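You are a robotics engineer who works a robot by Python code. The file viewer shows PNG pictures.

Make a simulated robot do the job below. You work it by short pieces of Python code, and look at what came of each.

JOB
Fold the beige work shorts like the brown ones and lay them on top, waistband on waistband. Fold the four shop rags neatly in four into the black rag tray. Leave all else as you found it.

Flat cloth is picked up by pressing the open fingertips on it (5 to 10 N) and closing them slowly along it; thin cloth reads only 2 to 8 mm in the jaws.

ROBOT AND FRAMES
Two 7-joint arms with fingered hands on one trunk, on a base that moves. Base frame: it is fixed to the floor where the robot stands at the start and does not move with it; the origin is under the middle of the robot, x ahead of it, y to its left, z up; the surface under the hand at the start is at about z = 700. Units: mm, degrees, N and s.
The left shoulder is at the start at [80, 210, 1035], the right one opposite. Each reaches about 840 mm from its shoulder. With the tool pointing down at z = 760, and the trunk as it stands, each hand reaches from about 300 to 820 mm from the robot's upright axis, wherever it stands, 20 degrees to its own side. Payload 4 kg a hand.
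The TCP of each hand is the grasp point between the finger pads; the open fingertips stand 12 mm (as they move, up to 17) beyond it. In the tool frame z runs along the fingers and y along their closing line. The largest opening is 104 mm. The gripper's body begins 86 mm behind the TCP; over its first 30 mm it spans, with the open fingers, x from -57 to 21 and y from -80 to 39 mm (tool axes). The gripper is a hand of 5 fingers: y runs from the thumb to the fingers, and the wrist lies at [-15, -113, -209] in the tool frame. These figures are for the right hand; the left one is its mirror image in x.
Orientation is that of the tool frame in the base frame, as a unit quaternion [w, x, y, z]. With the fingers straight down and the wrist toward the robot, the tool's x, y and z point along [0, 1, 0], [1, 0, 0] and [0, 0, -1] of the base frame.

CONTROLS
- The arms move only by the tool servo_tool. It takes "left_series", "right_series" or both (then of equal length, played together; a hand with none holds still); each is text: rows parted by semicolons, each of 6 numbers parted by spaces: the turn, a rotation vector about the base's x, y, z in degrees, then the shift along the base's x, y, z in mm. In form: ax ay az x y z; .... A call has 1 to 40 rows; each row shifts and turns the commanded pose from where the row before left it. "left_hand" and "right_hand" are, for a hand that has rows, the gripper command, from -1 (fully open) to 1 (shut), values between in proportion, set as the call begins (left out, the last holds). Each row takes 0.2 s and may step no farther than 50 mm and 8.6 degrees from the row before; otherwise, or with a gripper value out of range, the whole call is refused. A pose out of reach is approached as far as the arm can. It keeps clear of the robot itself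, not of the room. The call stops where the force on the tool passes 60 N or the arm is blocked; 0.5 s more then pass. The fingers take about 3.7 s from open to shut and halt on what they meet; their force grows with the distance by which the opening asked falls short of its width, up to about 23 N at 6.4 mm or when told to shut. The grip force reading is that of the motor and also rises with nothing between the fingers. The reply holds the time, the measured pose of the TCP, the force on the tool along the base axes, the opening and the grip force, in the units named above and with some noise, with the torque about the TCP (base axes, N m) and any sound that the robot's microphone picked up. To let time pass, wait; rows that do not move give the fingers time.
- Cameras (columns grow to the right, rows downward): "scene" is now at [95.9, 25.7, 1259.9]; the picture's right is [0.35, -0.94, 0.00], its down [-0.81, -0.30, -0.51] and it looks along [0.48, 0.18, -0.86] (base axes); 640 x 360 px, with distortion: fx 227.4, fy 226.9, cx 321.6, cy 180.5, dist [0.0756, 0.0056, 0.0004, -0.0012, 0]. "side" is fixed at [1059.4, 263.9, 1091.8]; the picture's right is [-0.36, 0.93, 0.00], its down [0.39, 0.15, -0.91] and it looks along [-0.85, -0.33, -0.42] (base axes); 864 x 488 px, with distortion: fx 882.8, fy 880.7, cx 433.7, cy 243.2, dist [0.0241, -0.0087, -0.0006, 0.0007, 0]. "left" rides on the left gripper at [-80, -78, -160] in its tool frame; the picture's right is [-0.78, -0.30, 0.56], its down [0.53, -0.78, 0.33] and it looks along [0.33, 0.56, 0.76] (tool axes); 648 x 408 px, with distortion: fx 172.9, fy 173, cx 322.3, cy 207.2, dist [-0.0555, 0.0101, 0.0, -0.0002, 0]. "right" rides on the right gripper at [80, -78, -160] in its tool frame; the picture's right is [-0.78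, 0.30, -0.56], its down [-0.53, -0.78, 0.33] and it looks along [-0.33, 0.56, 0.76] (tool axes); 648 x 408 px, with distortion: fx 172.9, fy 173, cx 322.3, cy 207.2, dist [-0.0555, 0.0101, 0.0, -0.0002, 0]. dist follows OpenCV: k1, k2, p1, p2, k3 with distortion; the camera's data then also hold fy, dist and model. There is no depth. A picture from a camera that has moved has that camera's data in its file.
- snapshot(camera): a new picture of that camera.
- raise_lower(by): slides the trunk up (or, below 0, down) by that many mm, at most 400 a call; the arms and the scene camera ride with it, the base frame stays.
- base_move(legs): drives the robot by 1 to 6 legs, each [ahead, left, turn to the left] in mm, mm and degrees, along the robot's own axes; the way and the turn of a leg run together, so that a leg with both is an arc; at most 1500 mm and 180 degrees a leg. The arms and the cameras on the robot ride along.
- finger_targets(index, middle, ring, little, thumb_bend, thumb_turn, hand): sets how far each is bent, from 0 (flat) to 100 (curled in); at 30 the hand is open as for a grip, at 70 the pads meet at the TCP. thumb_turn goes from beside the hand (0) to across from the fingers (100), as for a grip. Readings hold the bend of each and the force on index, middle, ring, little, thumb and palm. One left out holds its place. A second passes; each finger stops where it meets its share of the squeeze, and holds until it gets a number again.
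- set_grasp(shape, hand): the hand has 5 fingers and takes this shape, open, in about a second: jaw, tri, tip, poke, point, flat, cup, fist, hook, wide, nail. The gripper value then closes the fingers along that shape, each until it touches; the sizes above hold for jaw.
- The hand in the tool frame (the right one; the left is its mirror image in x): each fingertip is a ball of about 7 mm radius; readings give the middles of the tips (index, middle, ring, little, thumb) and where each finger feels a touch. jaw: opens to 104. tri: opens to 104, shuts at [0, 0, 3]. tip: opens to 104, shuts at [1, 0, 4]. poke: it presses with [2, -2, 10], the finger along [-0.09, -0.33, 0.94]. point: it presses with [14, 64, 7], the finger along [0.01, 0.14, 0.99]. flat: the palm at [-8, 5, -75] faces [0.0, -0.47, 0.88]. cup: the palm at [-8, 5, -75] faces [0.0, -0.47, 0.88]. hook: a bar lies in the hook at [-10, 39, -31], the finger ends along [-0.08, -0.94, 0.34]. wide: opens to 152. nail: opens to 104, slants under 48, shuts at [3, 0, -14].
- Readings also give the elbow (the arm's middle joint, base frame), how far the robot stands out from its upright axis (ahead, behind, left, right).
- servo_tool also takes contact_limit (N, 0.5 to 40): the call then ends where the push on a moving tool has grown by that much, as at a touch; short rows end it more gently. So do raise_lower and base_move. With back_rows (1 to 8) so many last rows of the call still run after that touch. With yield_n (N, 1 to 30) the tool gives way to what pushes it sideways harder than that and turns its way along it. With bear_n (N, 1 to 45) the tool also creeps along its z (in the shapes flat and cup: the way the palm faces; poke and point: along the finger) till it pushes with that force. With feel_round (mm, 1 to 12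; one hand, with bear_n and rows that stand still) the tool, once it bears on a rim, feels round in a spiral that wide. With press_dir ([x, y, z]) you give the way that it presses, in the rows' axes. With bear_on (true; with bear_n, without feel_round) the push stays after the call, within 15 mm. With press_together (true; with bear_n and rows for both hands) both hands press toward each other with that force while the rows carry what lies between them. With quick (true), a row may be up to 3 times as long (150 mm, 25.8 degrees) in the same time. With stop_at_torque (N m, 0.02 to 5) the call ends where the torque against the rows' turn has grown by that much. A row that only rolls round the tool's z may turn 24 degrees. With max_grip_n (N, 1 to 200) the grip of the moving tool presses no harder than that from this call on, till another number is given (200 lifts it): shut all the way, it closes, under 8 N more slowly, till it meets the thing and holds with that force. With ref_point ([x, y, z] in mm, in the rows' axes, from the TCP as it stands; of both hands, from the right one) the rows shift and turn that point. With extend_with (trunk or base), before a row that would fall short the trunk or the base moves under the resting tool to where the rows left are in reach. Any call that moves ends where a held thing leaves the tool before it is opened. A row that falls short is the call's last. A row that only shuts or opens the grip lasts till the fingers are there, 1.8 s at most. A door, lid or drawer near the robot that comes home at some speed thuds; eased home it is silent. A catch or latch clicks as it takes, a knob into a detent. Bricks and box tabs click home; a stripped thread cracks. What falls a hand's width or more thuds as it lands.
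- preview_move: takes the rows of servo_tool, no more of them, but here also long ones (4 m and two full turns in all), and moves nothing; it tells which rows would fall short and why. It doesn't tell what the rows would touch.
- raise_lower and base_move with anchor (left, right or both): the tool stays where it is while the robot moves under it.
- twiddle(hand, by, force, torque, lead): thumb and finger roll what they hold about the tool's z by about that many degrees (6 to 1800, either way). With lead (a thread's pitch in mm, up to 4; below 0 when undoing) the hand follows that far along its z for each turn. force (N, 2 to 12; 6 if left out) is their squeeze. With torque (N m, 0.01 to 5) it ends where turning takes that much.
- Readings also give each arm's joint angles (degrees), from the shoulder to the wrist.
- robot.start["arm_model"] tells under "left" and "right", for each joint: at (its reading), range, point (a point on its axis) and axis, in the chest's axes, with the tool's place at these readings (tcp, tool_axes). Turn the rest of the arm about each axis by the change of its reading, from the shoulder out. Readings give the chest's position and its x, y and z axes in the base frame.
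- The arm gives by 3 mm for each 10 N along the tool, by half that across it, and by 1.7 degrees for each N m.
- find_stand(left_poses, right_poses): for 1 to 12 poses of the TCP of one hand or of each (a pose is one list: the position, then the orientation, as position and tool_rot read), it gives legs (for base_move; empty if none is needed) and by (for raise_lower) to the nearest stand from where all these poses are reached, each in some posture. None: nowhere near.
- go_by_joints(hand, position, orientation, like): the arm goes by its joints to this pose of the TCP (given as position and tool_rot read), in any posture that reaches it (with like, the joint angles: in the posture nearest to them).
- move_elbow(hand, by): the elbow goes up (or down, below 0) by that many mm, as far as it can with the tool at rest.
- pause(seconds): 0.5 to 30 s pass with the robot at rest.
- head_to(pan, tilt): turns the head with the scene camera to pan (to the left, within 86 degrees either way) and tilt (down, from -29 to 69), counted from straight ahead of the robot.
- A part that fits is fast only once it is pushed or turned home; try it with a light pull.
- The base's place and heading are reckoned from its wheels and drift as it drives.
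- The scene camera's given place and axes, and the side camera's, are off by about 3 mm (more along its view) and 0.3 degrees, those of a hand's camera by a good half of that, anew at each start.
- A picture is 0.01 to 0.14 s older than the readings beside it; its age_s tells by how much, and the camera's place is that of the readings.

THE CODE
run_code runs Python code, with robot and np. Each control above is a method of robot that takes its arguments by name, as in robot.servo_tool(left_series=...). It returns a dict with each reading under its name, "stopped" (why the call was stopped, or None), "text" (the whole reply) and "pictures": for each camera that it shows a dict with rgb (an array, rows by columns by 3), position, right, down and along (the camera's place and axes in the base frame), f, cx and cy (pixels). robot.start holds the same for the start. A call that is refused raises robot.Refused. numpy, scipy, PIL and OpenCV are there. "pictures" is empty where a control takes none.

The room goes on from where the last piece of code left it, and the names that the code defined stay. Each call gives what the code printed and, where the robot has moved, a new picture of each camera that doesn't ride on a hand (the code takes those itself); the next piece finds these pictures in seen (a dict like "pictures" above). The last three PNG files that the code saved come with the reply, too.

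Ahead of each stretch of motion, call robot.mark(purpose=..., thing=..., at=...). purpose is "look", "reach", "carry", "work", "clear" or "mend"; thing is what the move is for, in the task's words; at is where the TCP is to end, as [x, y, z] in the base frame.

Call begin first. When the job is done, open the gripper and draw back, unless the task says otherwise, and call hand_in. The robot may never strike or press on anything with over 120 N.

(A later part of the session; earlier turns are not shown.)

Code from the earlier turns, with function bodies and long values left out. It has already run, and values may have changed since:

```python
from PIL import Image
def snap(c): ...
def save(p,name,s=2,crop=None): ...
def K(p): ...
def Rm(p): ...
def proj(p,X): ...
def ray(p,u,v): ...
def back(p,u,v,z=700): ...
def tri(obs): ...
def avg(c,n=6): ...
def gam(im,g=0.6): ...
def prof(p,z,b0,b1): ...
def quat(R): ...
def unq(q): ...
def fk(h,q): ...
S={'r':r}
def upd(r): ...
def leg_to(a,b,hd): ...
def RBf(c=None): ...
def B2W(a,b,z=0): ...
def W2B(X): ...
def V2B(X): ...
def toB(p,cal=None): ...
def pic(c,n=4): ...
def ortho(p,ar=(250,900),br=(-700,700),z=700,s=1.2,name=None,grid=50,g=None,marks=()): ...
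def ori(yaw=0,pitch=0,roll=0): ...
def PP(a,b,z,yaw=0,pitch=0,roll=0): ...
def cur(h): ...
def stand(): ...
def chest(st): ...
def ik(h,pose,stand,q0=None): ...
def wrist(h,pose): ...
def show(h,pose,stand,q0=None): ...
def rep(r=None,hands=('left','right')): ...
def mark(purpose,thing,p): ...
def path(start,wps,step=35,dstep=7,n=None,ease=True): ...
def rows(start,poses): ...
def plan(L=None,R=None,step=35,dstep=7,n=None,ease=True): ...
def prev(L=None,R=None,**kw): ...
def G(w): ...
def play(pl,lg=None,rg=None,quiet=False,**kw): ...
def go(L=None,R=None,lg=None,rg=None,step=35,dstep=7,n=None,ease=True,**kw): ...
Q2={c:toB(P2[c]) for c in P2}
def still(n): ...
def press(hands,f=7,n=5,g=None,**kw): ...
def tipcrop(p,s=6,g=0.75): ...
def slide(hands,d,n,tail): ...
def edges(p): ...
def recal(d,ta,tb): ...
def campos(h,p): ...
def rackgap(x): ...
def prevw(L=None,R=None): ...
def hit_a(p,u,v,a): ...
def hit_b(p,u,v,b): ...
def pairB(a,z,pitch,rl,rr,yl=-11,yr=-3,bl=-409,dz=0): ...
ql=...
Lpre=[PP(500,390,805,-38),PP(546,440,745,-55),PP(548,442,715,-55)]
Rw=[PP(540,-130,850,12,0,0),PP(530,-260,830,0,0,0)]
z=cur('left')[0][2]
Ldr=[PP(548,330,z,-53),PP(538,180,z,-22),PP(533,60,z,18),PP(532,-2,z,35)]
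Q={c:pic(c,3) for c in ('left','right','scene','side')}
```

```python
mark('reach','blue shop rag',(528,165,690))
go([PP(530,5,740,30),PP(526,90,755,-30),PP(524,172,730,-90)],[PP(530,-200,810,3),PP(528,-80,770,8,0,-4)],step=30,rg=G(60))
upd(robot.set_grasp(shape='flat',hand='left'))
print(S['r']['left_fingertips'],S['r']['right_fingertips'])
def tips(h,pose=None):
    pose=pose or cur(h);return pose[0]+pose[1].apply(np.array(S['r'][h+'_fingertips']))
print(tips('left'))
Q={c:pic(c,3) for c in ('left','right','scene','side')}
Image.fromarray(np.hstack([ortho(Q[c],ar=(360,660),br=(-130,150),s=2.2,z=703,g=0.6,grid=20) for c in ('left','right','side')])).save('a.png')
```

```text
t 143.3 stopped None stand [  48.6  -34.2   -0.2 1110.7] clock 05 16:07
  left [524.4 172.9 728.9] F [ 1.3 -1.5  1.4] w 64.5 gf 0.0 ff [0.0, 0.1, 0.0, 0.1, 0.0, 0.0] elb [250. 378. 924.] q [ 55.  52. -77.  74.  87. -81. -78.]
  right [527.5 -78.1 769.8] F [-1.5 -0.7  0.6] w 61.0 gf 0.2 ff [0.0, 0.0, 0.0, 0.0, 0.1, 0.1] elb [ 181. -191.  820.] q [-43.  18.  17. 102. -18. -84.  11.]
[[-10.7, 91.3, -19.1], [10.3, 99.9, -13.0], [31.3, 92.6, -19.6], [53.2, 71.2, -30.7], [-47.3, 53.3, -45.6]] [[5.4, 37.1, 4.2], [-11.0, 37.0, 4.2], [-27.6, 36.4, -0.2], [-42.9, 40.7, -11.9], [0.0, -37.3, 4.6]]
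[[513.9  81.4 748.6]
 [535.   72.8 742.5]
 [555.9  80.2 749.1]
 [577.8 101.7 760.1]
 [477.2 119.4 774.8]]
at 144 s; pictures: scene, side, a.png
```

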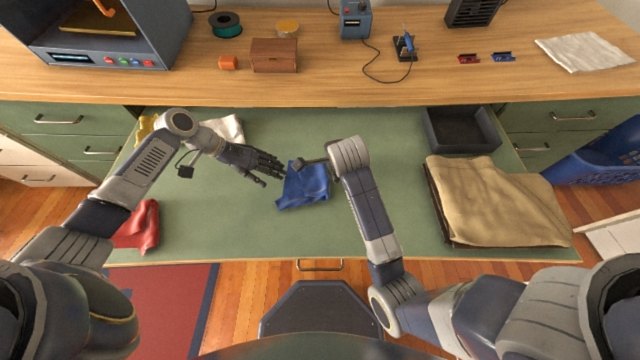

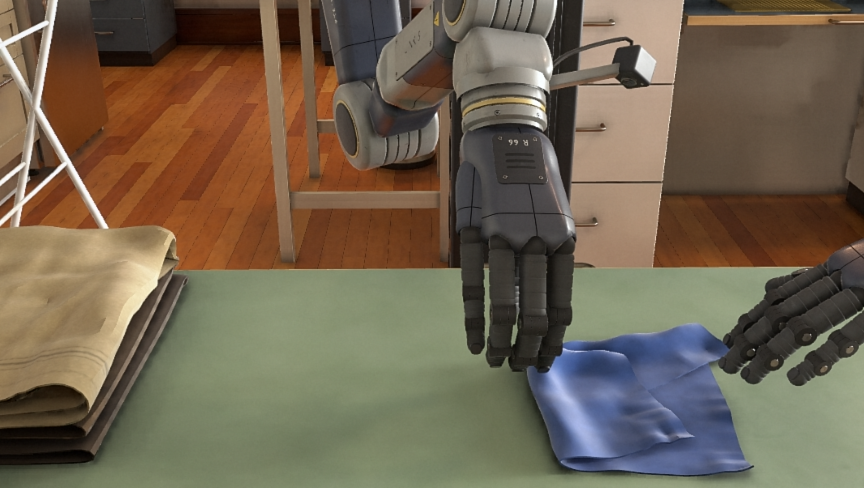

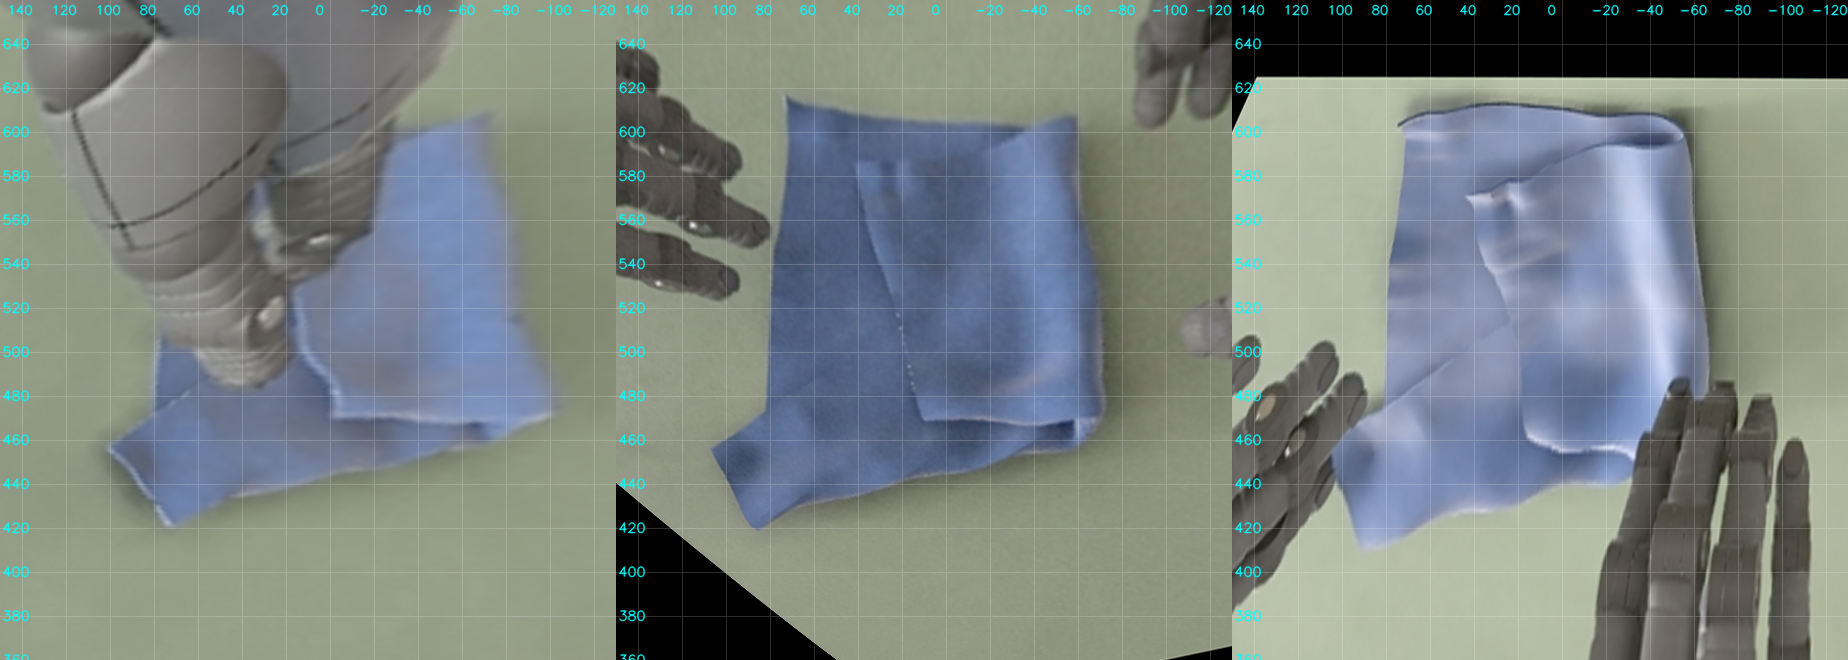

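```python
Lw=[PP(519,167,712,-90),PP(518,166,699,-90)]
Rw=[PP(527,-20,752,9,0,-8),PP(527,6,738,9,0,-8)]
r=prevw(Lw+[Lw[-1]],Rw+[PP(527,6,713,9,0,-8)])
if 'every row' in r['text']:
    mark('work','blue shop rag',(527,6,713))
    go(Lw,Rw,step=14)
    print(tips('left'))
    press(('left',),6,5,bear_on=True);print(tips('left'))
    go(R=[PP(527,6,714,9,0,-8)],step=8)
    press(('right',),3,4);rep()
    Q={c:pic(c,2) for c in ('right','side')}
    save(Q['side'],'a.png',3,(430,250,864,488));save(gam(Q['right']['rgb'],0.7),'b.png',2)
```

```text
every row is in reach
t 146.2 stopped None stand [  48.5  -34.1   -0.2 1110.7] clock 05 16:07
  left [518.3 166.3 698.3] F [1.2 1.  2.4] w 0.0 gf 0.1 ff [0.1, 0.1, 0.0, 0.0, 0.0, 0.0] elb [245. 369. 911.] q [ 55.  49. -79.  73.  84. -79. -80.]
  right [526.7   6.3 737.6] F [-0.7 -0.5  1.2] w 61.0 gf 0.0 ff [0.0, 0.0, 0.0, 0.1, 0.1, 0.1] elb [ 195. -163.  829.] q [-50.  24.  11.  86. -27. -81.  24.]
[[506.7  68.9 723.3]
 [530.   60.3 718.1]
 [551.4  67.5 722.1]
 [573.3  91.6 734.8]
 [478.  109.6 745.4]]
t 147.5 stopped None stand [  48.5  -34.1   -0.2 1110.7] clock 05 16:07
  left [518.3 166.3 694.1] F [1.4 1.1 2.4] w 0.0 gf 0.1 ff [0.0, 0.0, 0.0, 0.1, 0.1, 0.1] elb [244. 368. 909.] q [ 55.  49. -79.  72.  84. -78. -80.]
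[[506.7  68.9 719.1]
 [530.   60.3 713.9]
 [551.4  67.5 717.9]
 [573.3  91.6 730.6]
 [478.  109.6 741.2]]
t 148.8 stopped None stand [  48.5  -34.1   -0.2 1110.7] clock 05 16:08
  right [527.    6.1 714.7] F [-1.   1.3  4.4] w 61.0 gf 0.2 ff [0.0, 0.0, 0.0, 0.1, 0.0, 0.0] elb [ 190. -169.  826.] q [-50.  23.  11.  84. -28. -77.  26.]
t 150.1 stopped None stand [  48.5  -34.1   -0.2 1110.7] clock 05 16:08
  right [526.9   5.7 715.2] F [-0.8  1.5  1.8] w 59.5 gf 0.1 ff [0.1, 0.0, 0.0, 0.1, 0.0, 0.0] elb [ 190. -169.  826.] q [-50.  23.  11.  84. -28. -77.  26.]
t 150.1 stopped None stand [  48.5  -34.1   -0.2 1110.7] clock 05 16:08
  left [518.1 165.9 686.1] F [1.7 1.3 4.7] w 0.0 gf 0.1 ff [0.2, 0.1, 0.0, 0.1, 0.0, 0.1] elb [243. 365. 906.] q [ 55.  48. -79.  71.  84. -78. -82.]
  right [526.9   5.7 715.2] F [-0.8  1.5  1.8] w 59.5 gf 0.1 ff [0.1, 0.0, 0.0, 0.1, 0.0, 0.0] elb [ 190. -169.  826.] q [-50.  23.  11.  84. -28. -77.  26.]
at 150 s; pictures: scene, side, a.png, b.png
```

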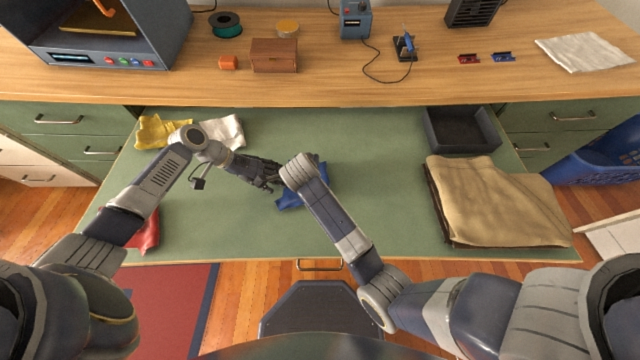

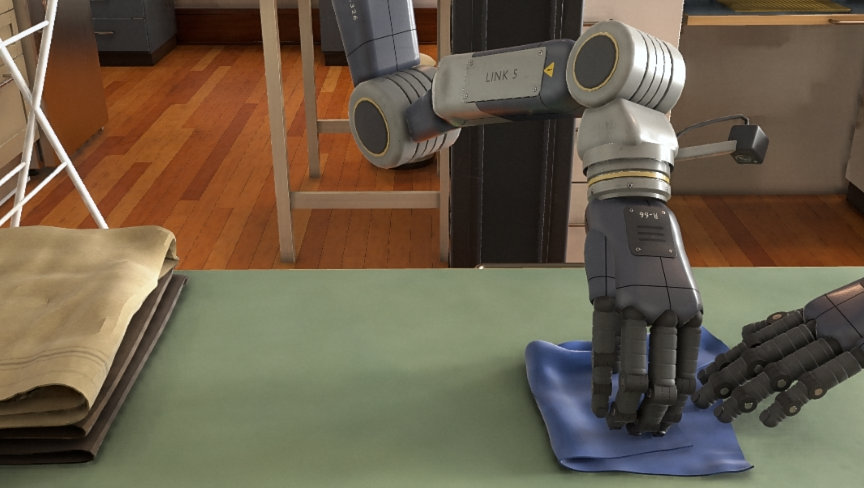

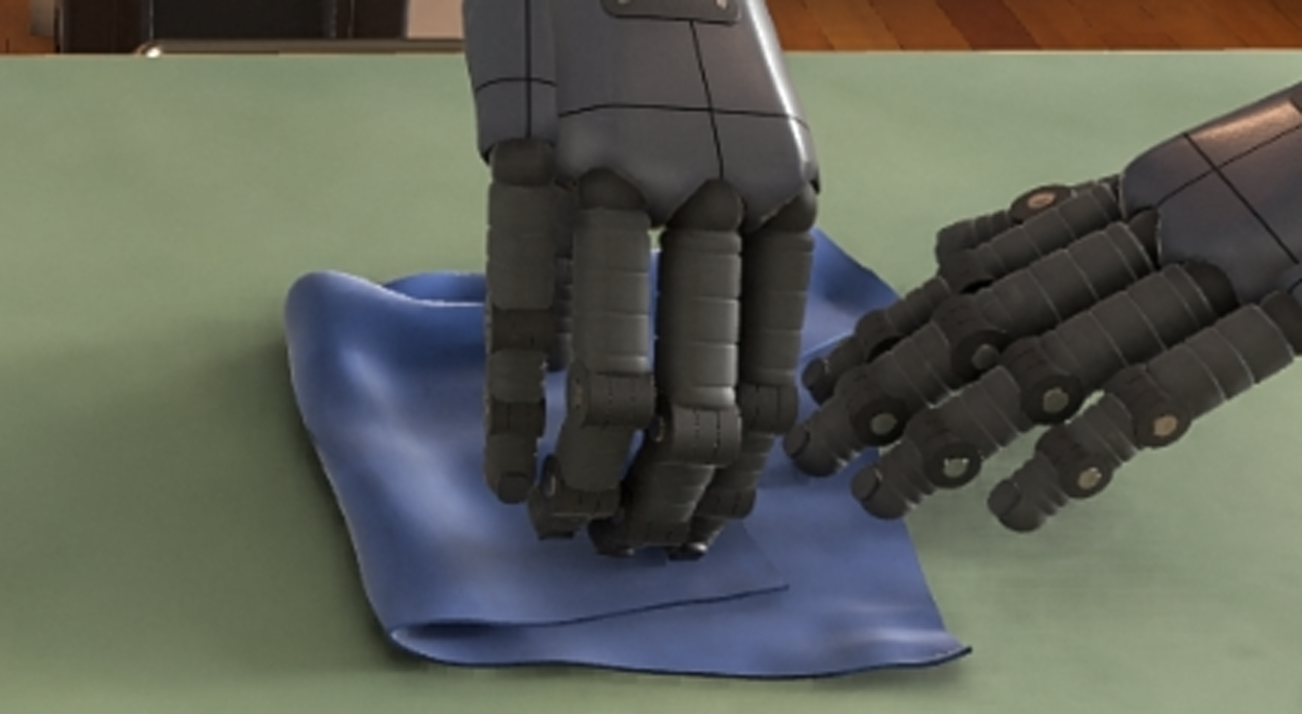

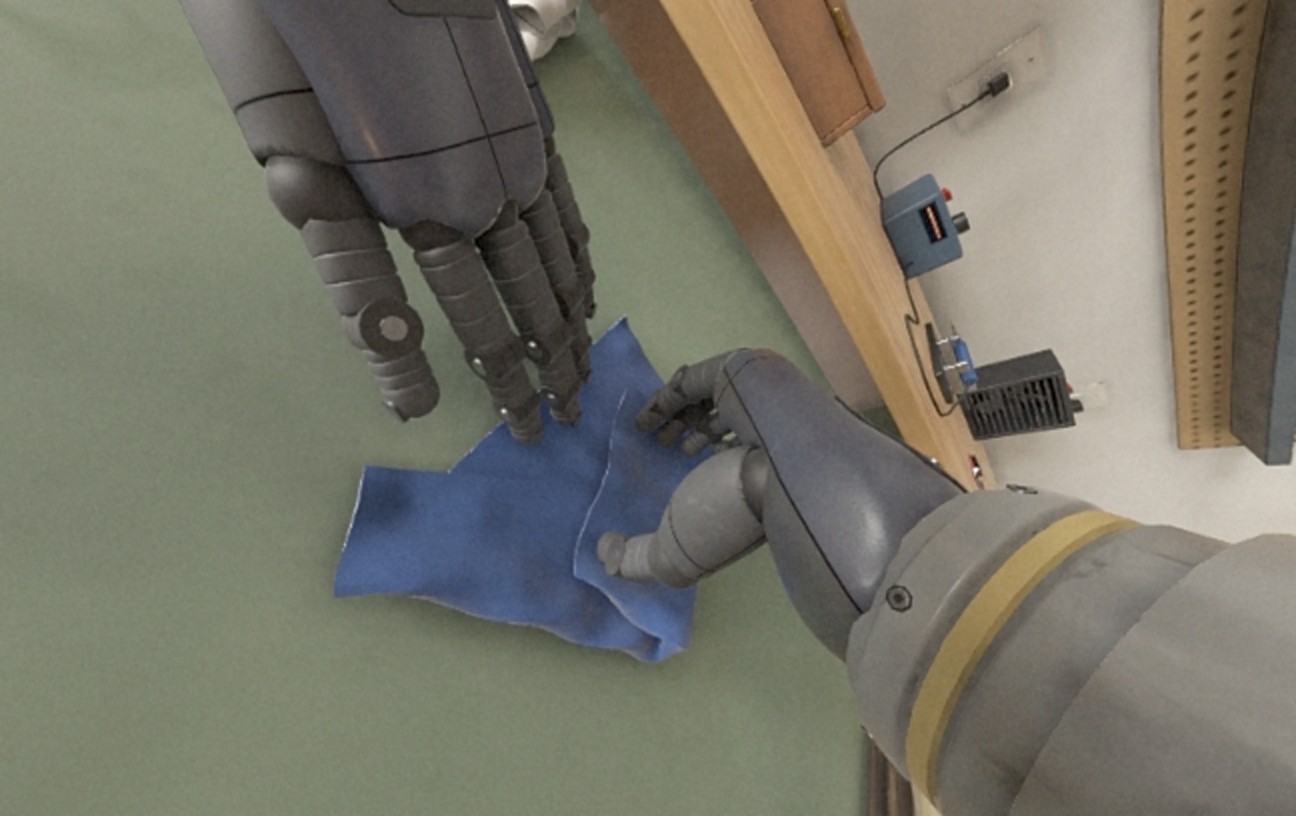

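```python
mark('work','blue shop rag',(536,-150,713))
go(R=[PP(527,4,713.2,9,0,-8),PP(532,-80,713,9,0,-8)],step=12,ease=False);rep()
Q={c:pic(c,2) for c in ('right','side')}
save(Q['side'],'a.png',3,(380,250,864,488));save(gam(Q['right']['rgb'],0.7),'b.png',2)
```

```text
t 152.2 stopped None stand [  48.5  -34.1   -0.2 1110.7] clock 05 16:08
  right [532.4 -78.9 714.4] F [-0.9  3.6  2. ] w 58.1 gf 0.1 ff [0.0, 0.0, 0.0, 0.2, 0.1, 0.1] elb [ 169. -204.  816.] q [-42.  15.  15.  94. -20. -75.  14.]
t 152.2 stopped None stand [  48.5  -34.1   -0.2 1110.7] clock 05 16:08
  left [518.4 164.9 685.6] F [ 1.  -0.4  6.2] w 0.0 gf 0.0 ff [0.0, 0.0, 0.1, 0.0, 0.1, 0.1] elb [243. 364. 906.] q [ 55.  48. -78.  71.  84. -78. -82.]
  right [532.4 -78.9 714.4] F [-0.9  3.6  2. ] w 58.1 gf 0.1 ff [0.0, 0.0, 0.0, 0.2, 0.1, 0.1] elb [ 169. -204.  816.] q [-42.  15.  15.  94. -20. -75.  14.]
at 152 s; pictures: scene, side, a.png, b.png
```

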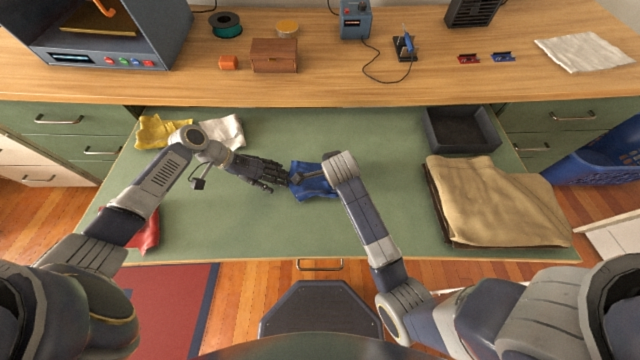

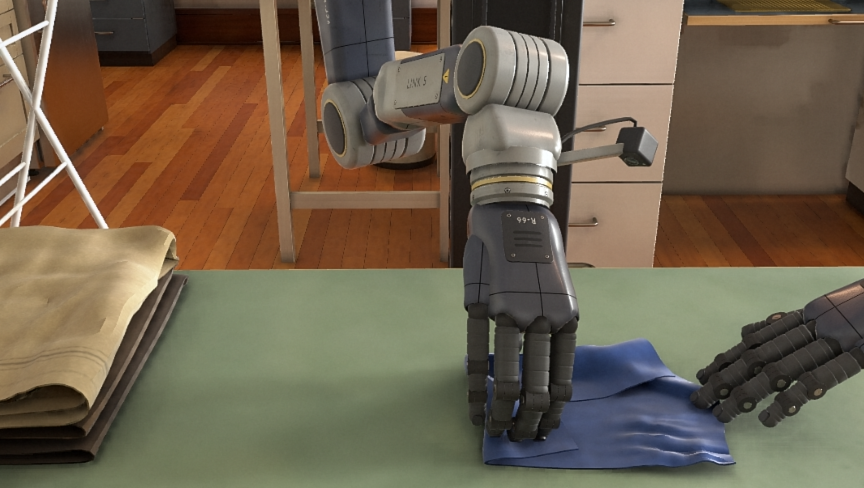

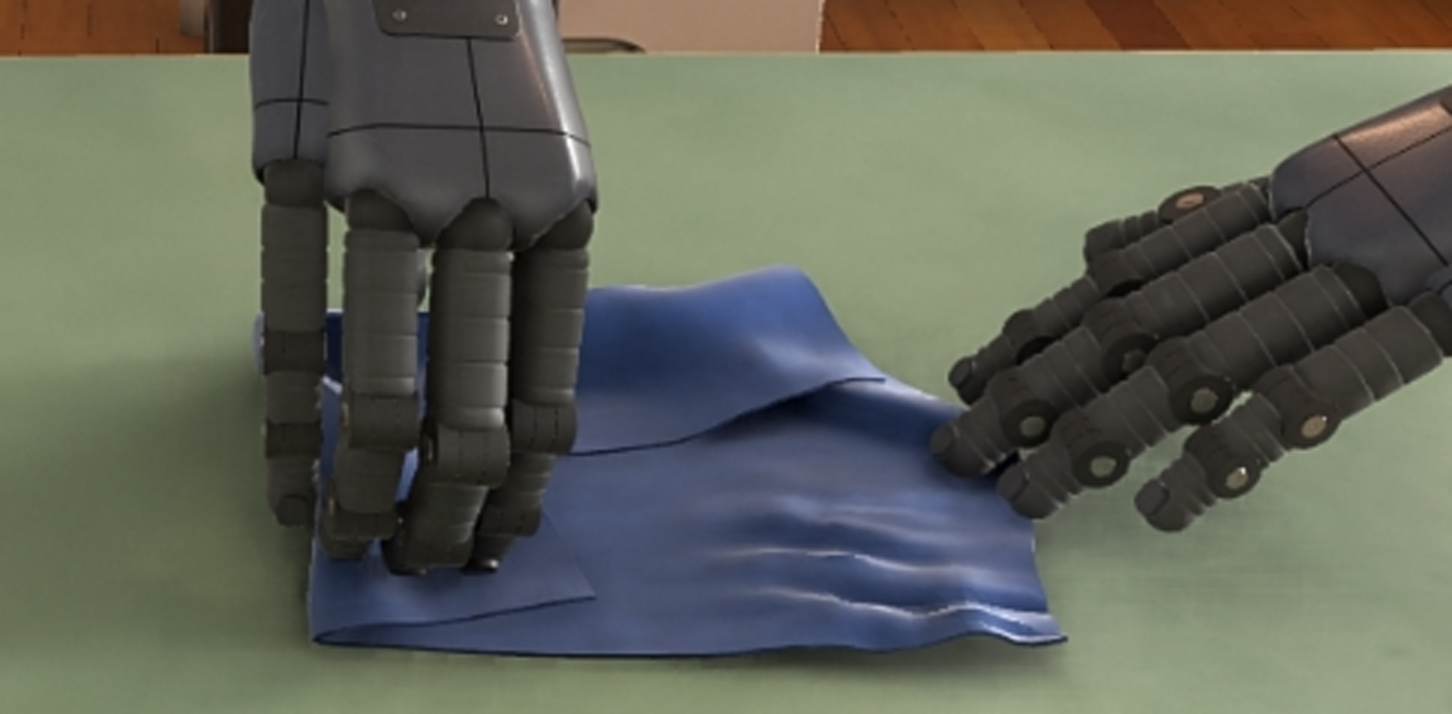

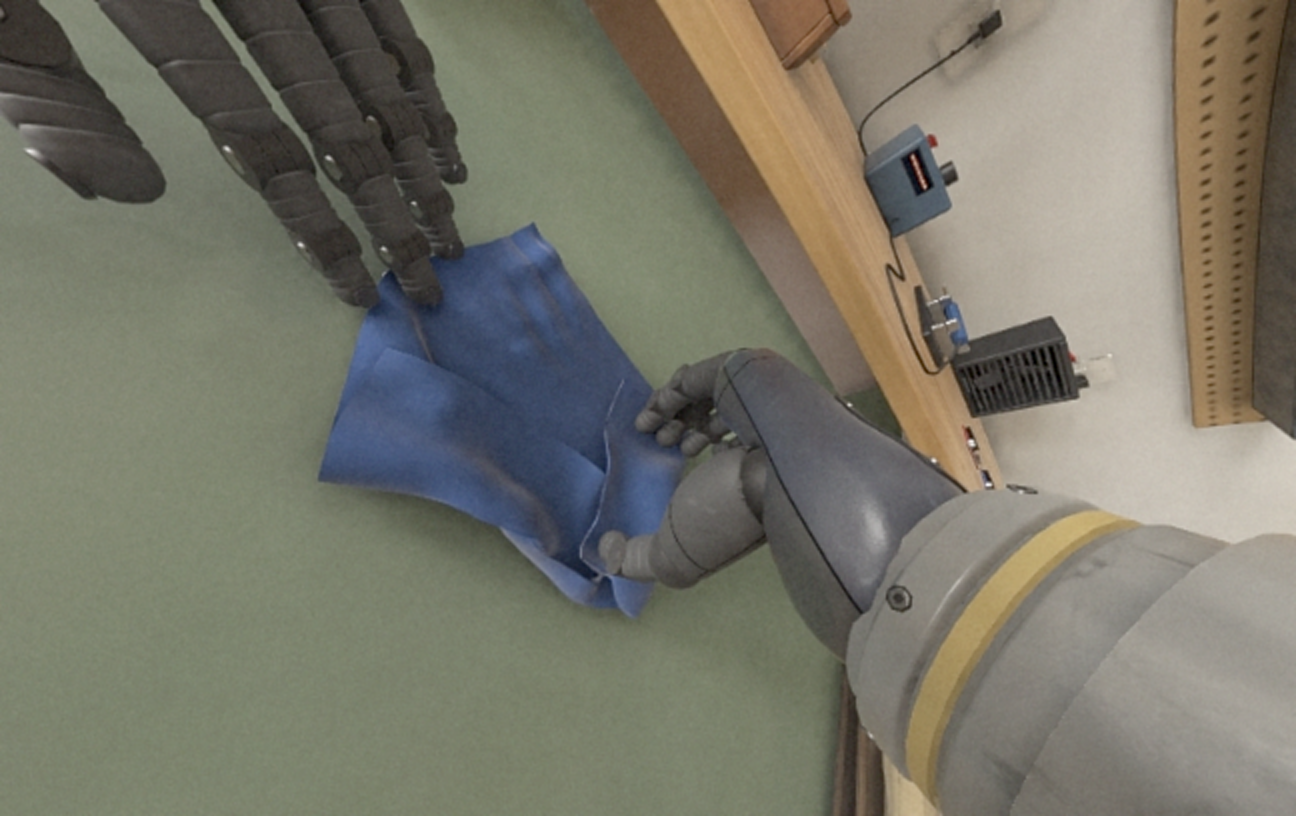

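```python
import inspect
rep()
Q={c:pic(c) for c in ('scene','side','left','right')}
```

```text
t 152.2 stopped None stand [  48.5  -34.1   -0.2 1110.7] clock 05 16:20
  left [518.4 164.9 685.6] F [ 1.  -0.4  6.2] w 0.0 gf 0.0 ff [0.0, 0.0, 0.1, 0.0, 0.1, 0.1] elb [243. 364. 906.] q [ 55.  48. -78.  71.  84. -78. -82.]
  right [532.4 -78.9 714.4] F [-0.9  3.6  2. ] w 58.1 gf 0.1 ff [0.0, 0.0, 0.0, 0.2, 0.1, 0.1] elb [ 169. -204.  816.] q [-42.  15.  15.  94. -20. -75.  14.]
at 152 s; pictures: none, as the robot has not moved
```

```python
save(Q['side'],'s1.png',s=2)
save(Q['right'],'s2.png',s=2)
ortho(Q['scene'],ar=(330,720),br=(-260,260),z=700,s=2.5,name='s3.png')
```

```text
at 152 s; pictures: s1.png, s2.png, s3.png
```

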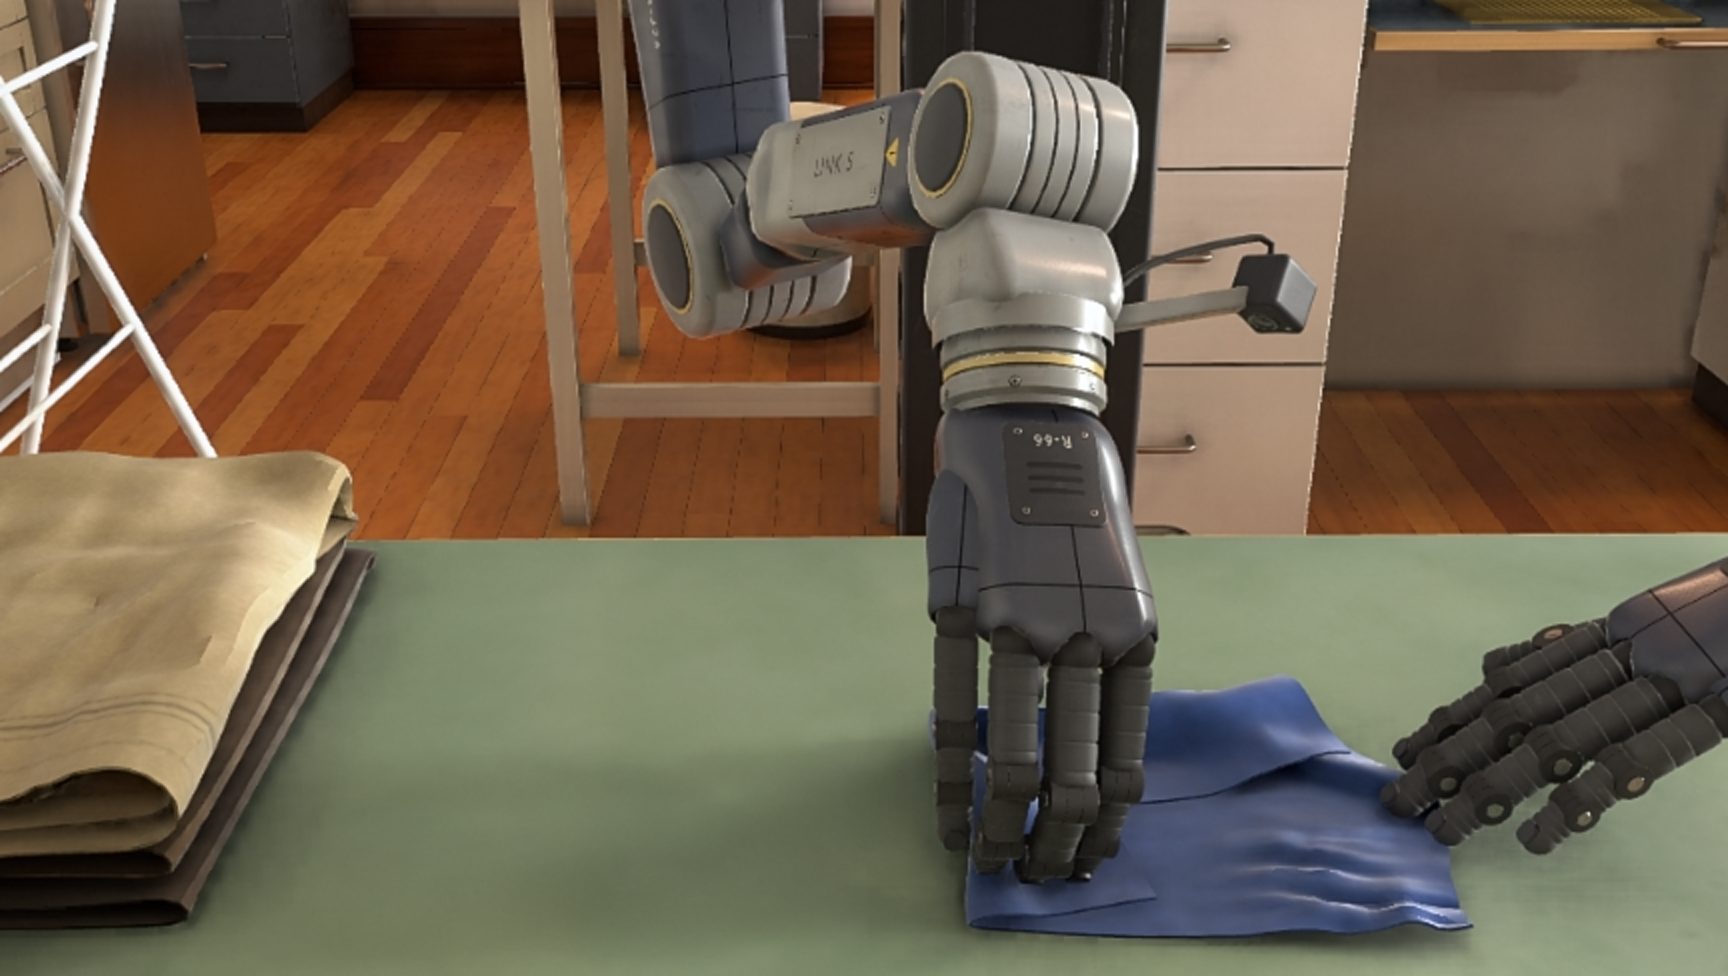

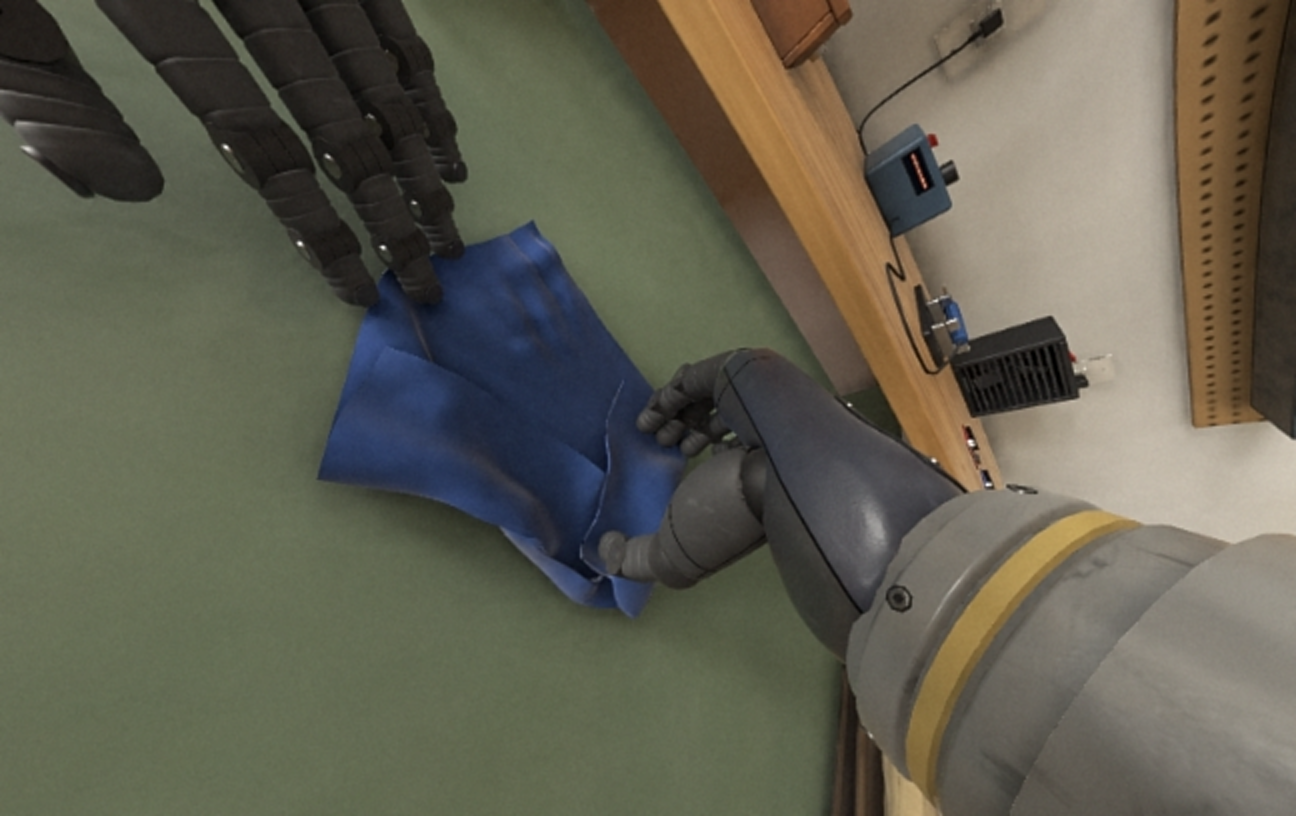

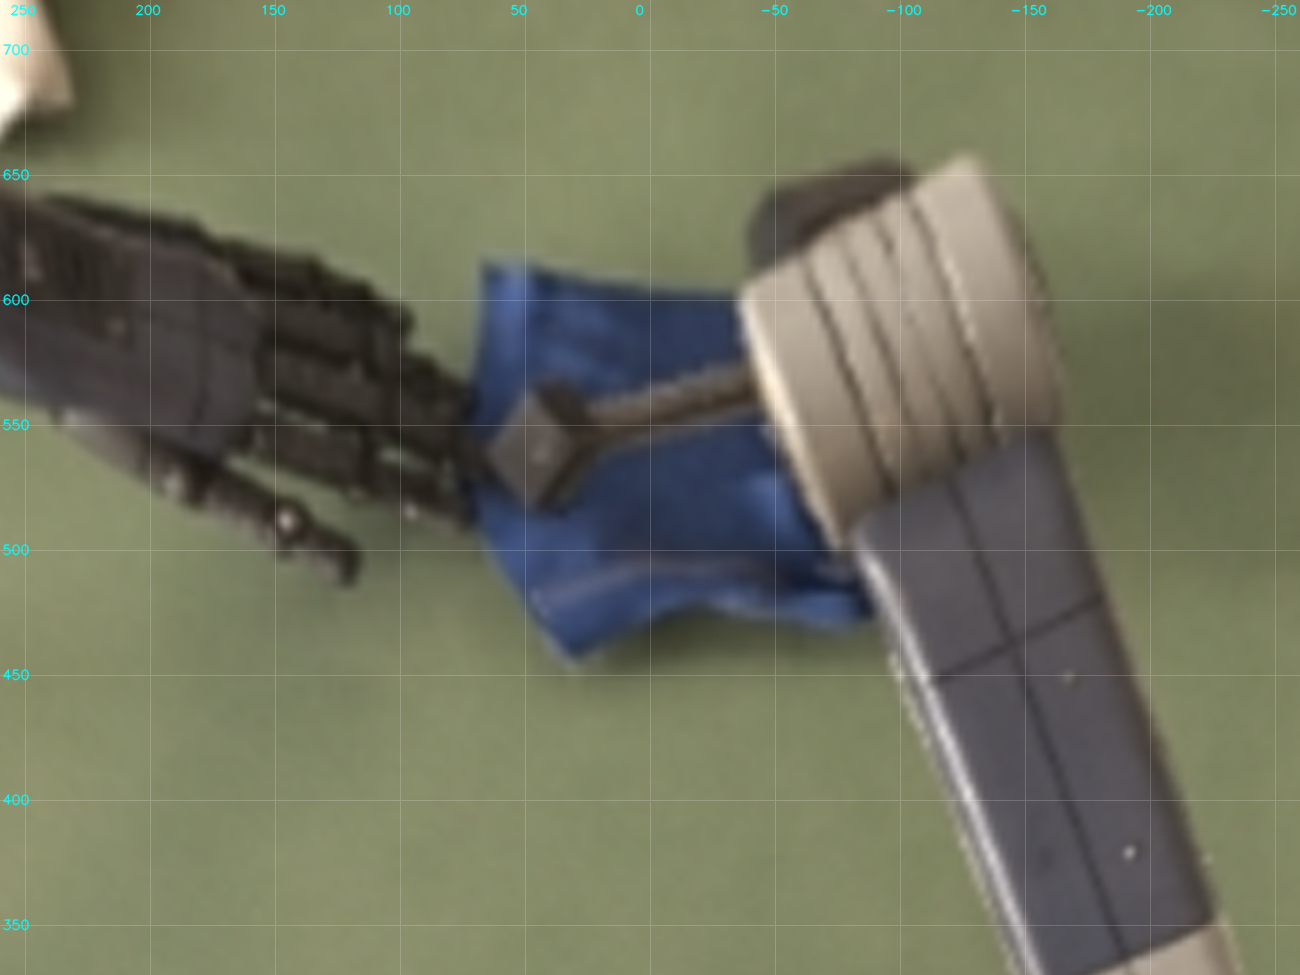

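```python
i1=ortho(Q['side'],ar=(400,660),br=(-180,140),z=703,s=3,g=0.7)
i2=ortho(Q['right'],ar=(400,660),br=(-180,140),z=703,s=3,g=0.7)
i3=ortho(Q['left'],ar=(400,660),br=(-180,140),z=703,s=3,g=0.7)
Image.fromarray(np.hstack([i1,i2])).save('s1.png')
Image.fromarray(i3).save('s2.png')
p=dict(Q['side']);p['rgb']=gam(p['rgb'],0.7)
save(p,'s3.png',s=5,crop=(440,320,780,488))
print(tips('right')); print(tips('left'))
```

```text
[[ 566.1  -67.9  709. ]
 [ 570.7  -84.5  710.9]
 [ 573.5  -99.4  716.7]
 [ 579.4 -112.9  731. ]
 [ 495.7  -86.3  713.4]]
[[506.8  67.9 712.2]
 [529.   58.8 707.1]
 [551.5  66.4 711.1]
 [573.3  90.8 723.3]
 [478.  109.  733.6]]
at 152 s; pictures: s1.png, s2.png, s3.png
```

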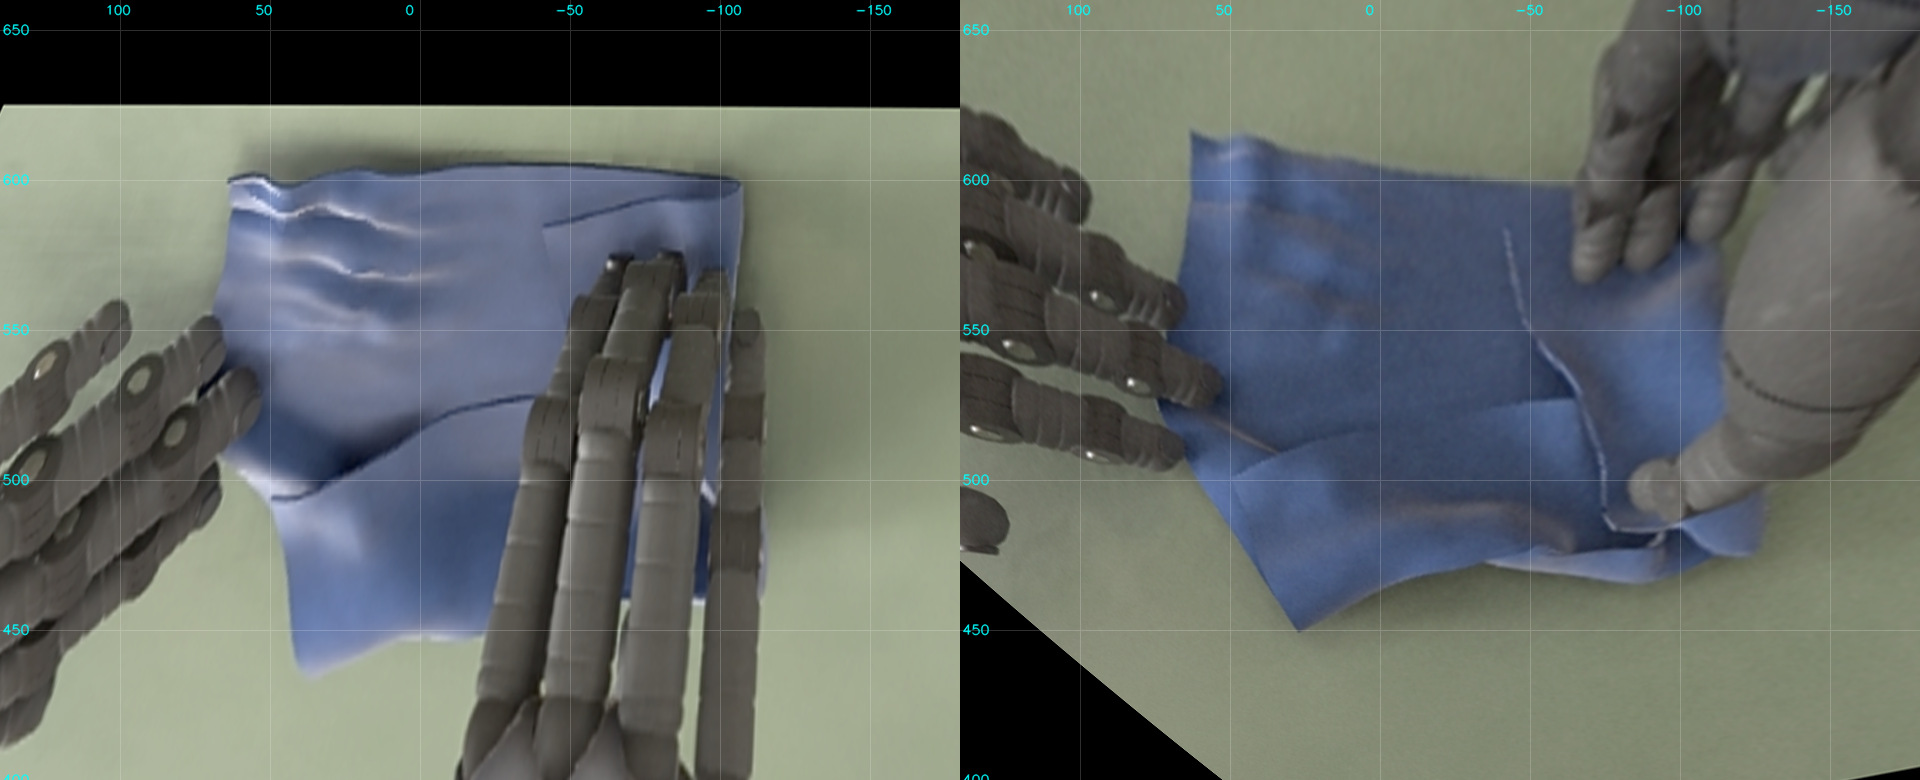

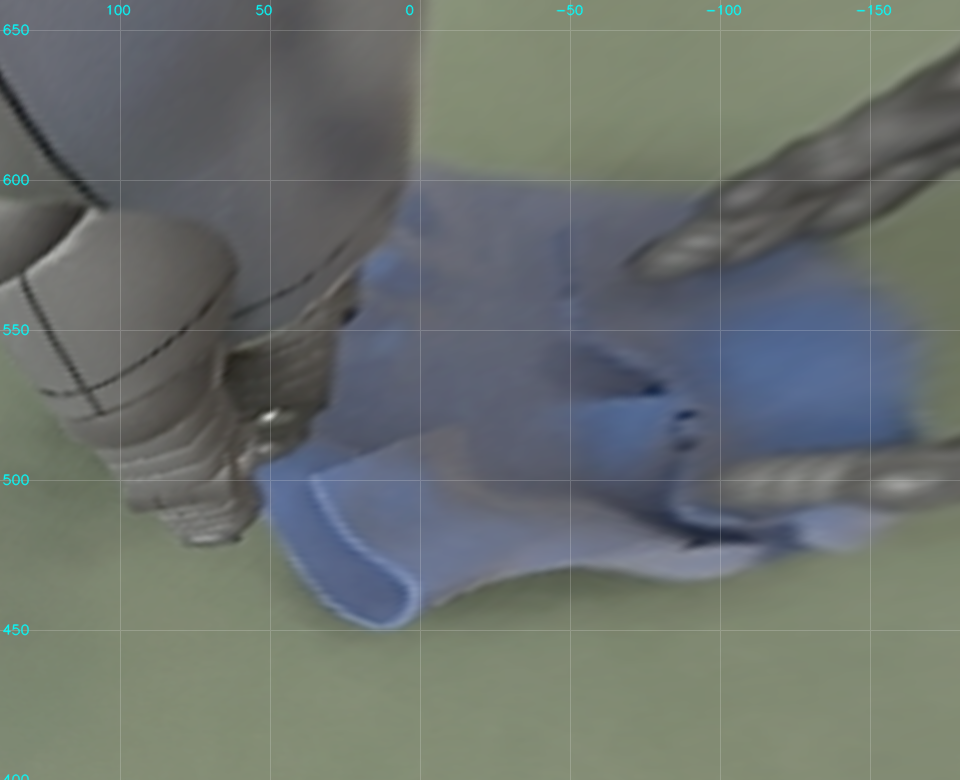

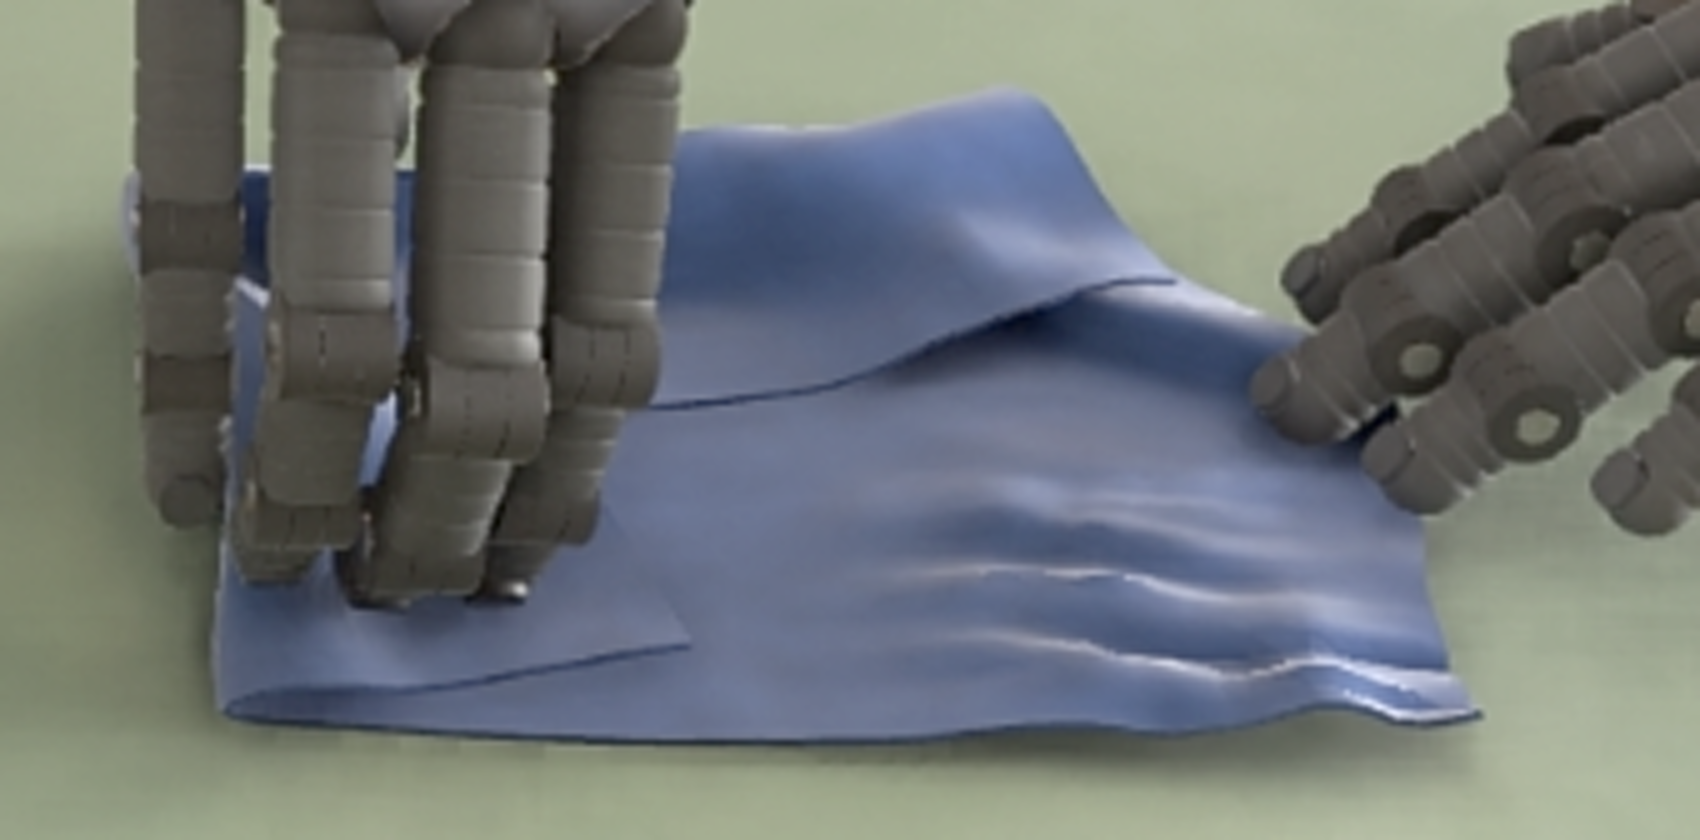

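```python
def PT(h,i,pos,yaw=0,pitch=0,roll=0):
    p0=PP(0,0,0,yaw,pitch,roll); t=tips(h,p0)[i]
    return (np.array(pos,float)-t,p0[1])
A=PT('right',0,(567,-80,709.2),9,-8,-6);B=PT('right',0,(569,-125,709.0),9,-8,-6)
print(A[0],tips('right',A)); print(B[0])
r=prev(R=[A,B],step=10,dstep=4);print(r['text'] if isinstance(r,dict) else r)
```

```text
[534.2 -90.7 718.9] [[ 567.   -80.   709.2]
 [ 571.5  -96.7  710. ]
 [ 574.7 -111.8  714.9]
 [ 582.3 -125.9  727.9]
 [ 497.5  -97.4  722.8]]
[ 536.2 -135.7  718.7]
8 rows: every row is in reach
right fingertips at the last pose, as now bent (base frame): [[583.0, 99.0, 708.0], [591.0, 85.0, 708.0], [600.0, 72.0, 713.0], [611.0, 61.0, 726.0], [522.0, 56.0, 721.0]]
every row is in reach
right fingertips at the last pose, as now bent (base frame): [[583.0, 99.0, 708.0], [591.0, 85.0, 708.0], [600.0, 72.0, 713.0], [611.0, 61.0, 726.0], [522.0, 56.0, 721.0]]
at 152 s; pictures: scene, side
```

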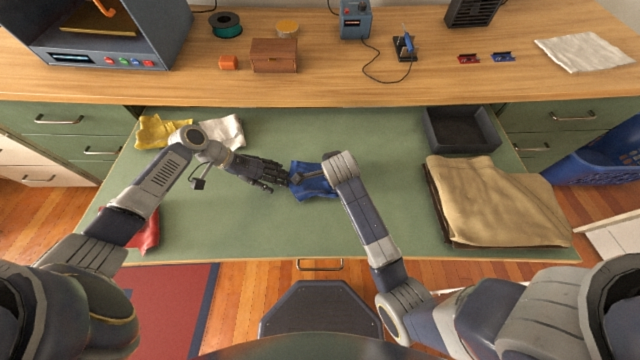

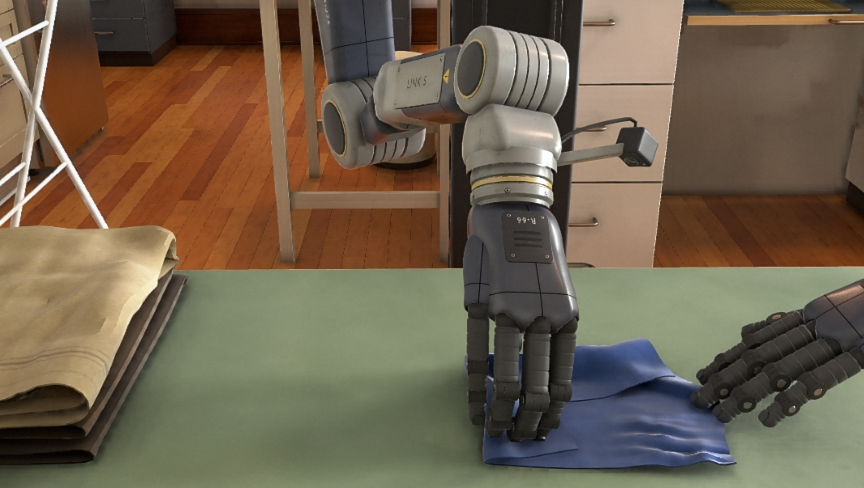

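```python
mark('work','blue rag: brush its top flap open',B[0])
go(R=[A,B],step=10,dstep=4)
print(tips('right'))
def look(ar=(400,660),br=(-220,120),cams=('side','right'),z=703,s=2.8,name='s1.png',g=0.7,marks=()):
    global Q
    Q={c:pic(c) for c in cams}
    Image.fromarray(np.hstack([ortho(Q[c],ar=ar,br=br,z=z,s=s,g=g,marks=marks) for c in cams])).save(name)
look()
p=dict(Q['side']);p['rgb']=gam(p['rgb'],0.7)
save(p,'s2.png',s=4,crop=(360,320,780,488))
```

```text
t 154.5 stopped None stand [  48.5  -34.1   -0.2 1110.7] clock 05 16:22
  right [ 535.7 -135.7  718.1] F [-3.2  2.2  4.3] w 47.2 gf 0.1 ff [0.1, 0.1, 0.0, 0.1, 0.0, 0.0] elb [ 186. -201.  819.] q [-33.  17.  20.  94. -11. -82.   1.]
[[ 562.2 -125.6  708.8]
 [ 568.1 -143.   709.7]
 [ 569.4 -158.   714.6]
 [ 576.4 -172.5  727.7]
 [ 502.6 -141.1  720.7]]
at 155 s; pictures: scene, side, s1.png, s2.png
```

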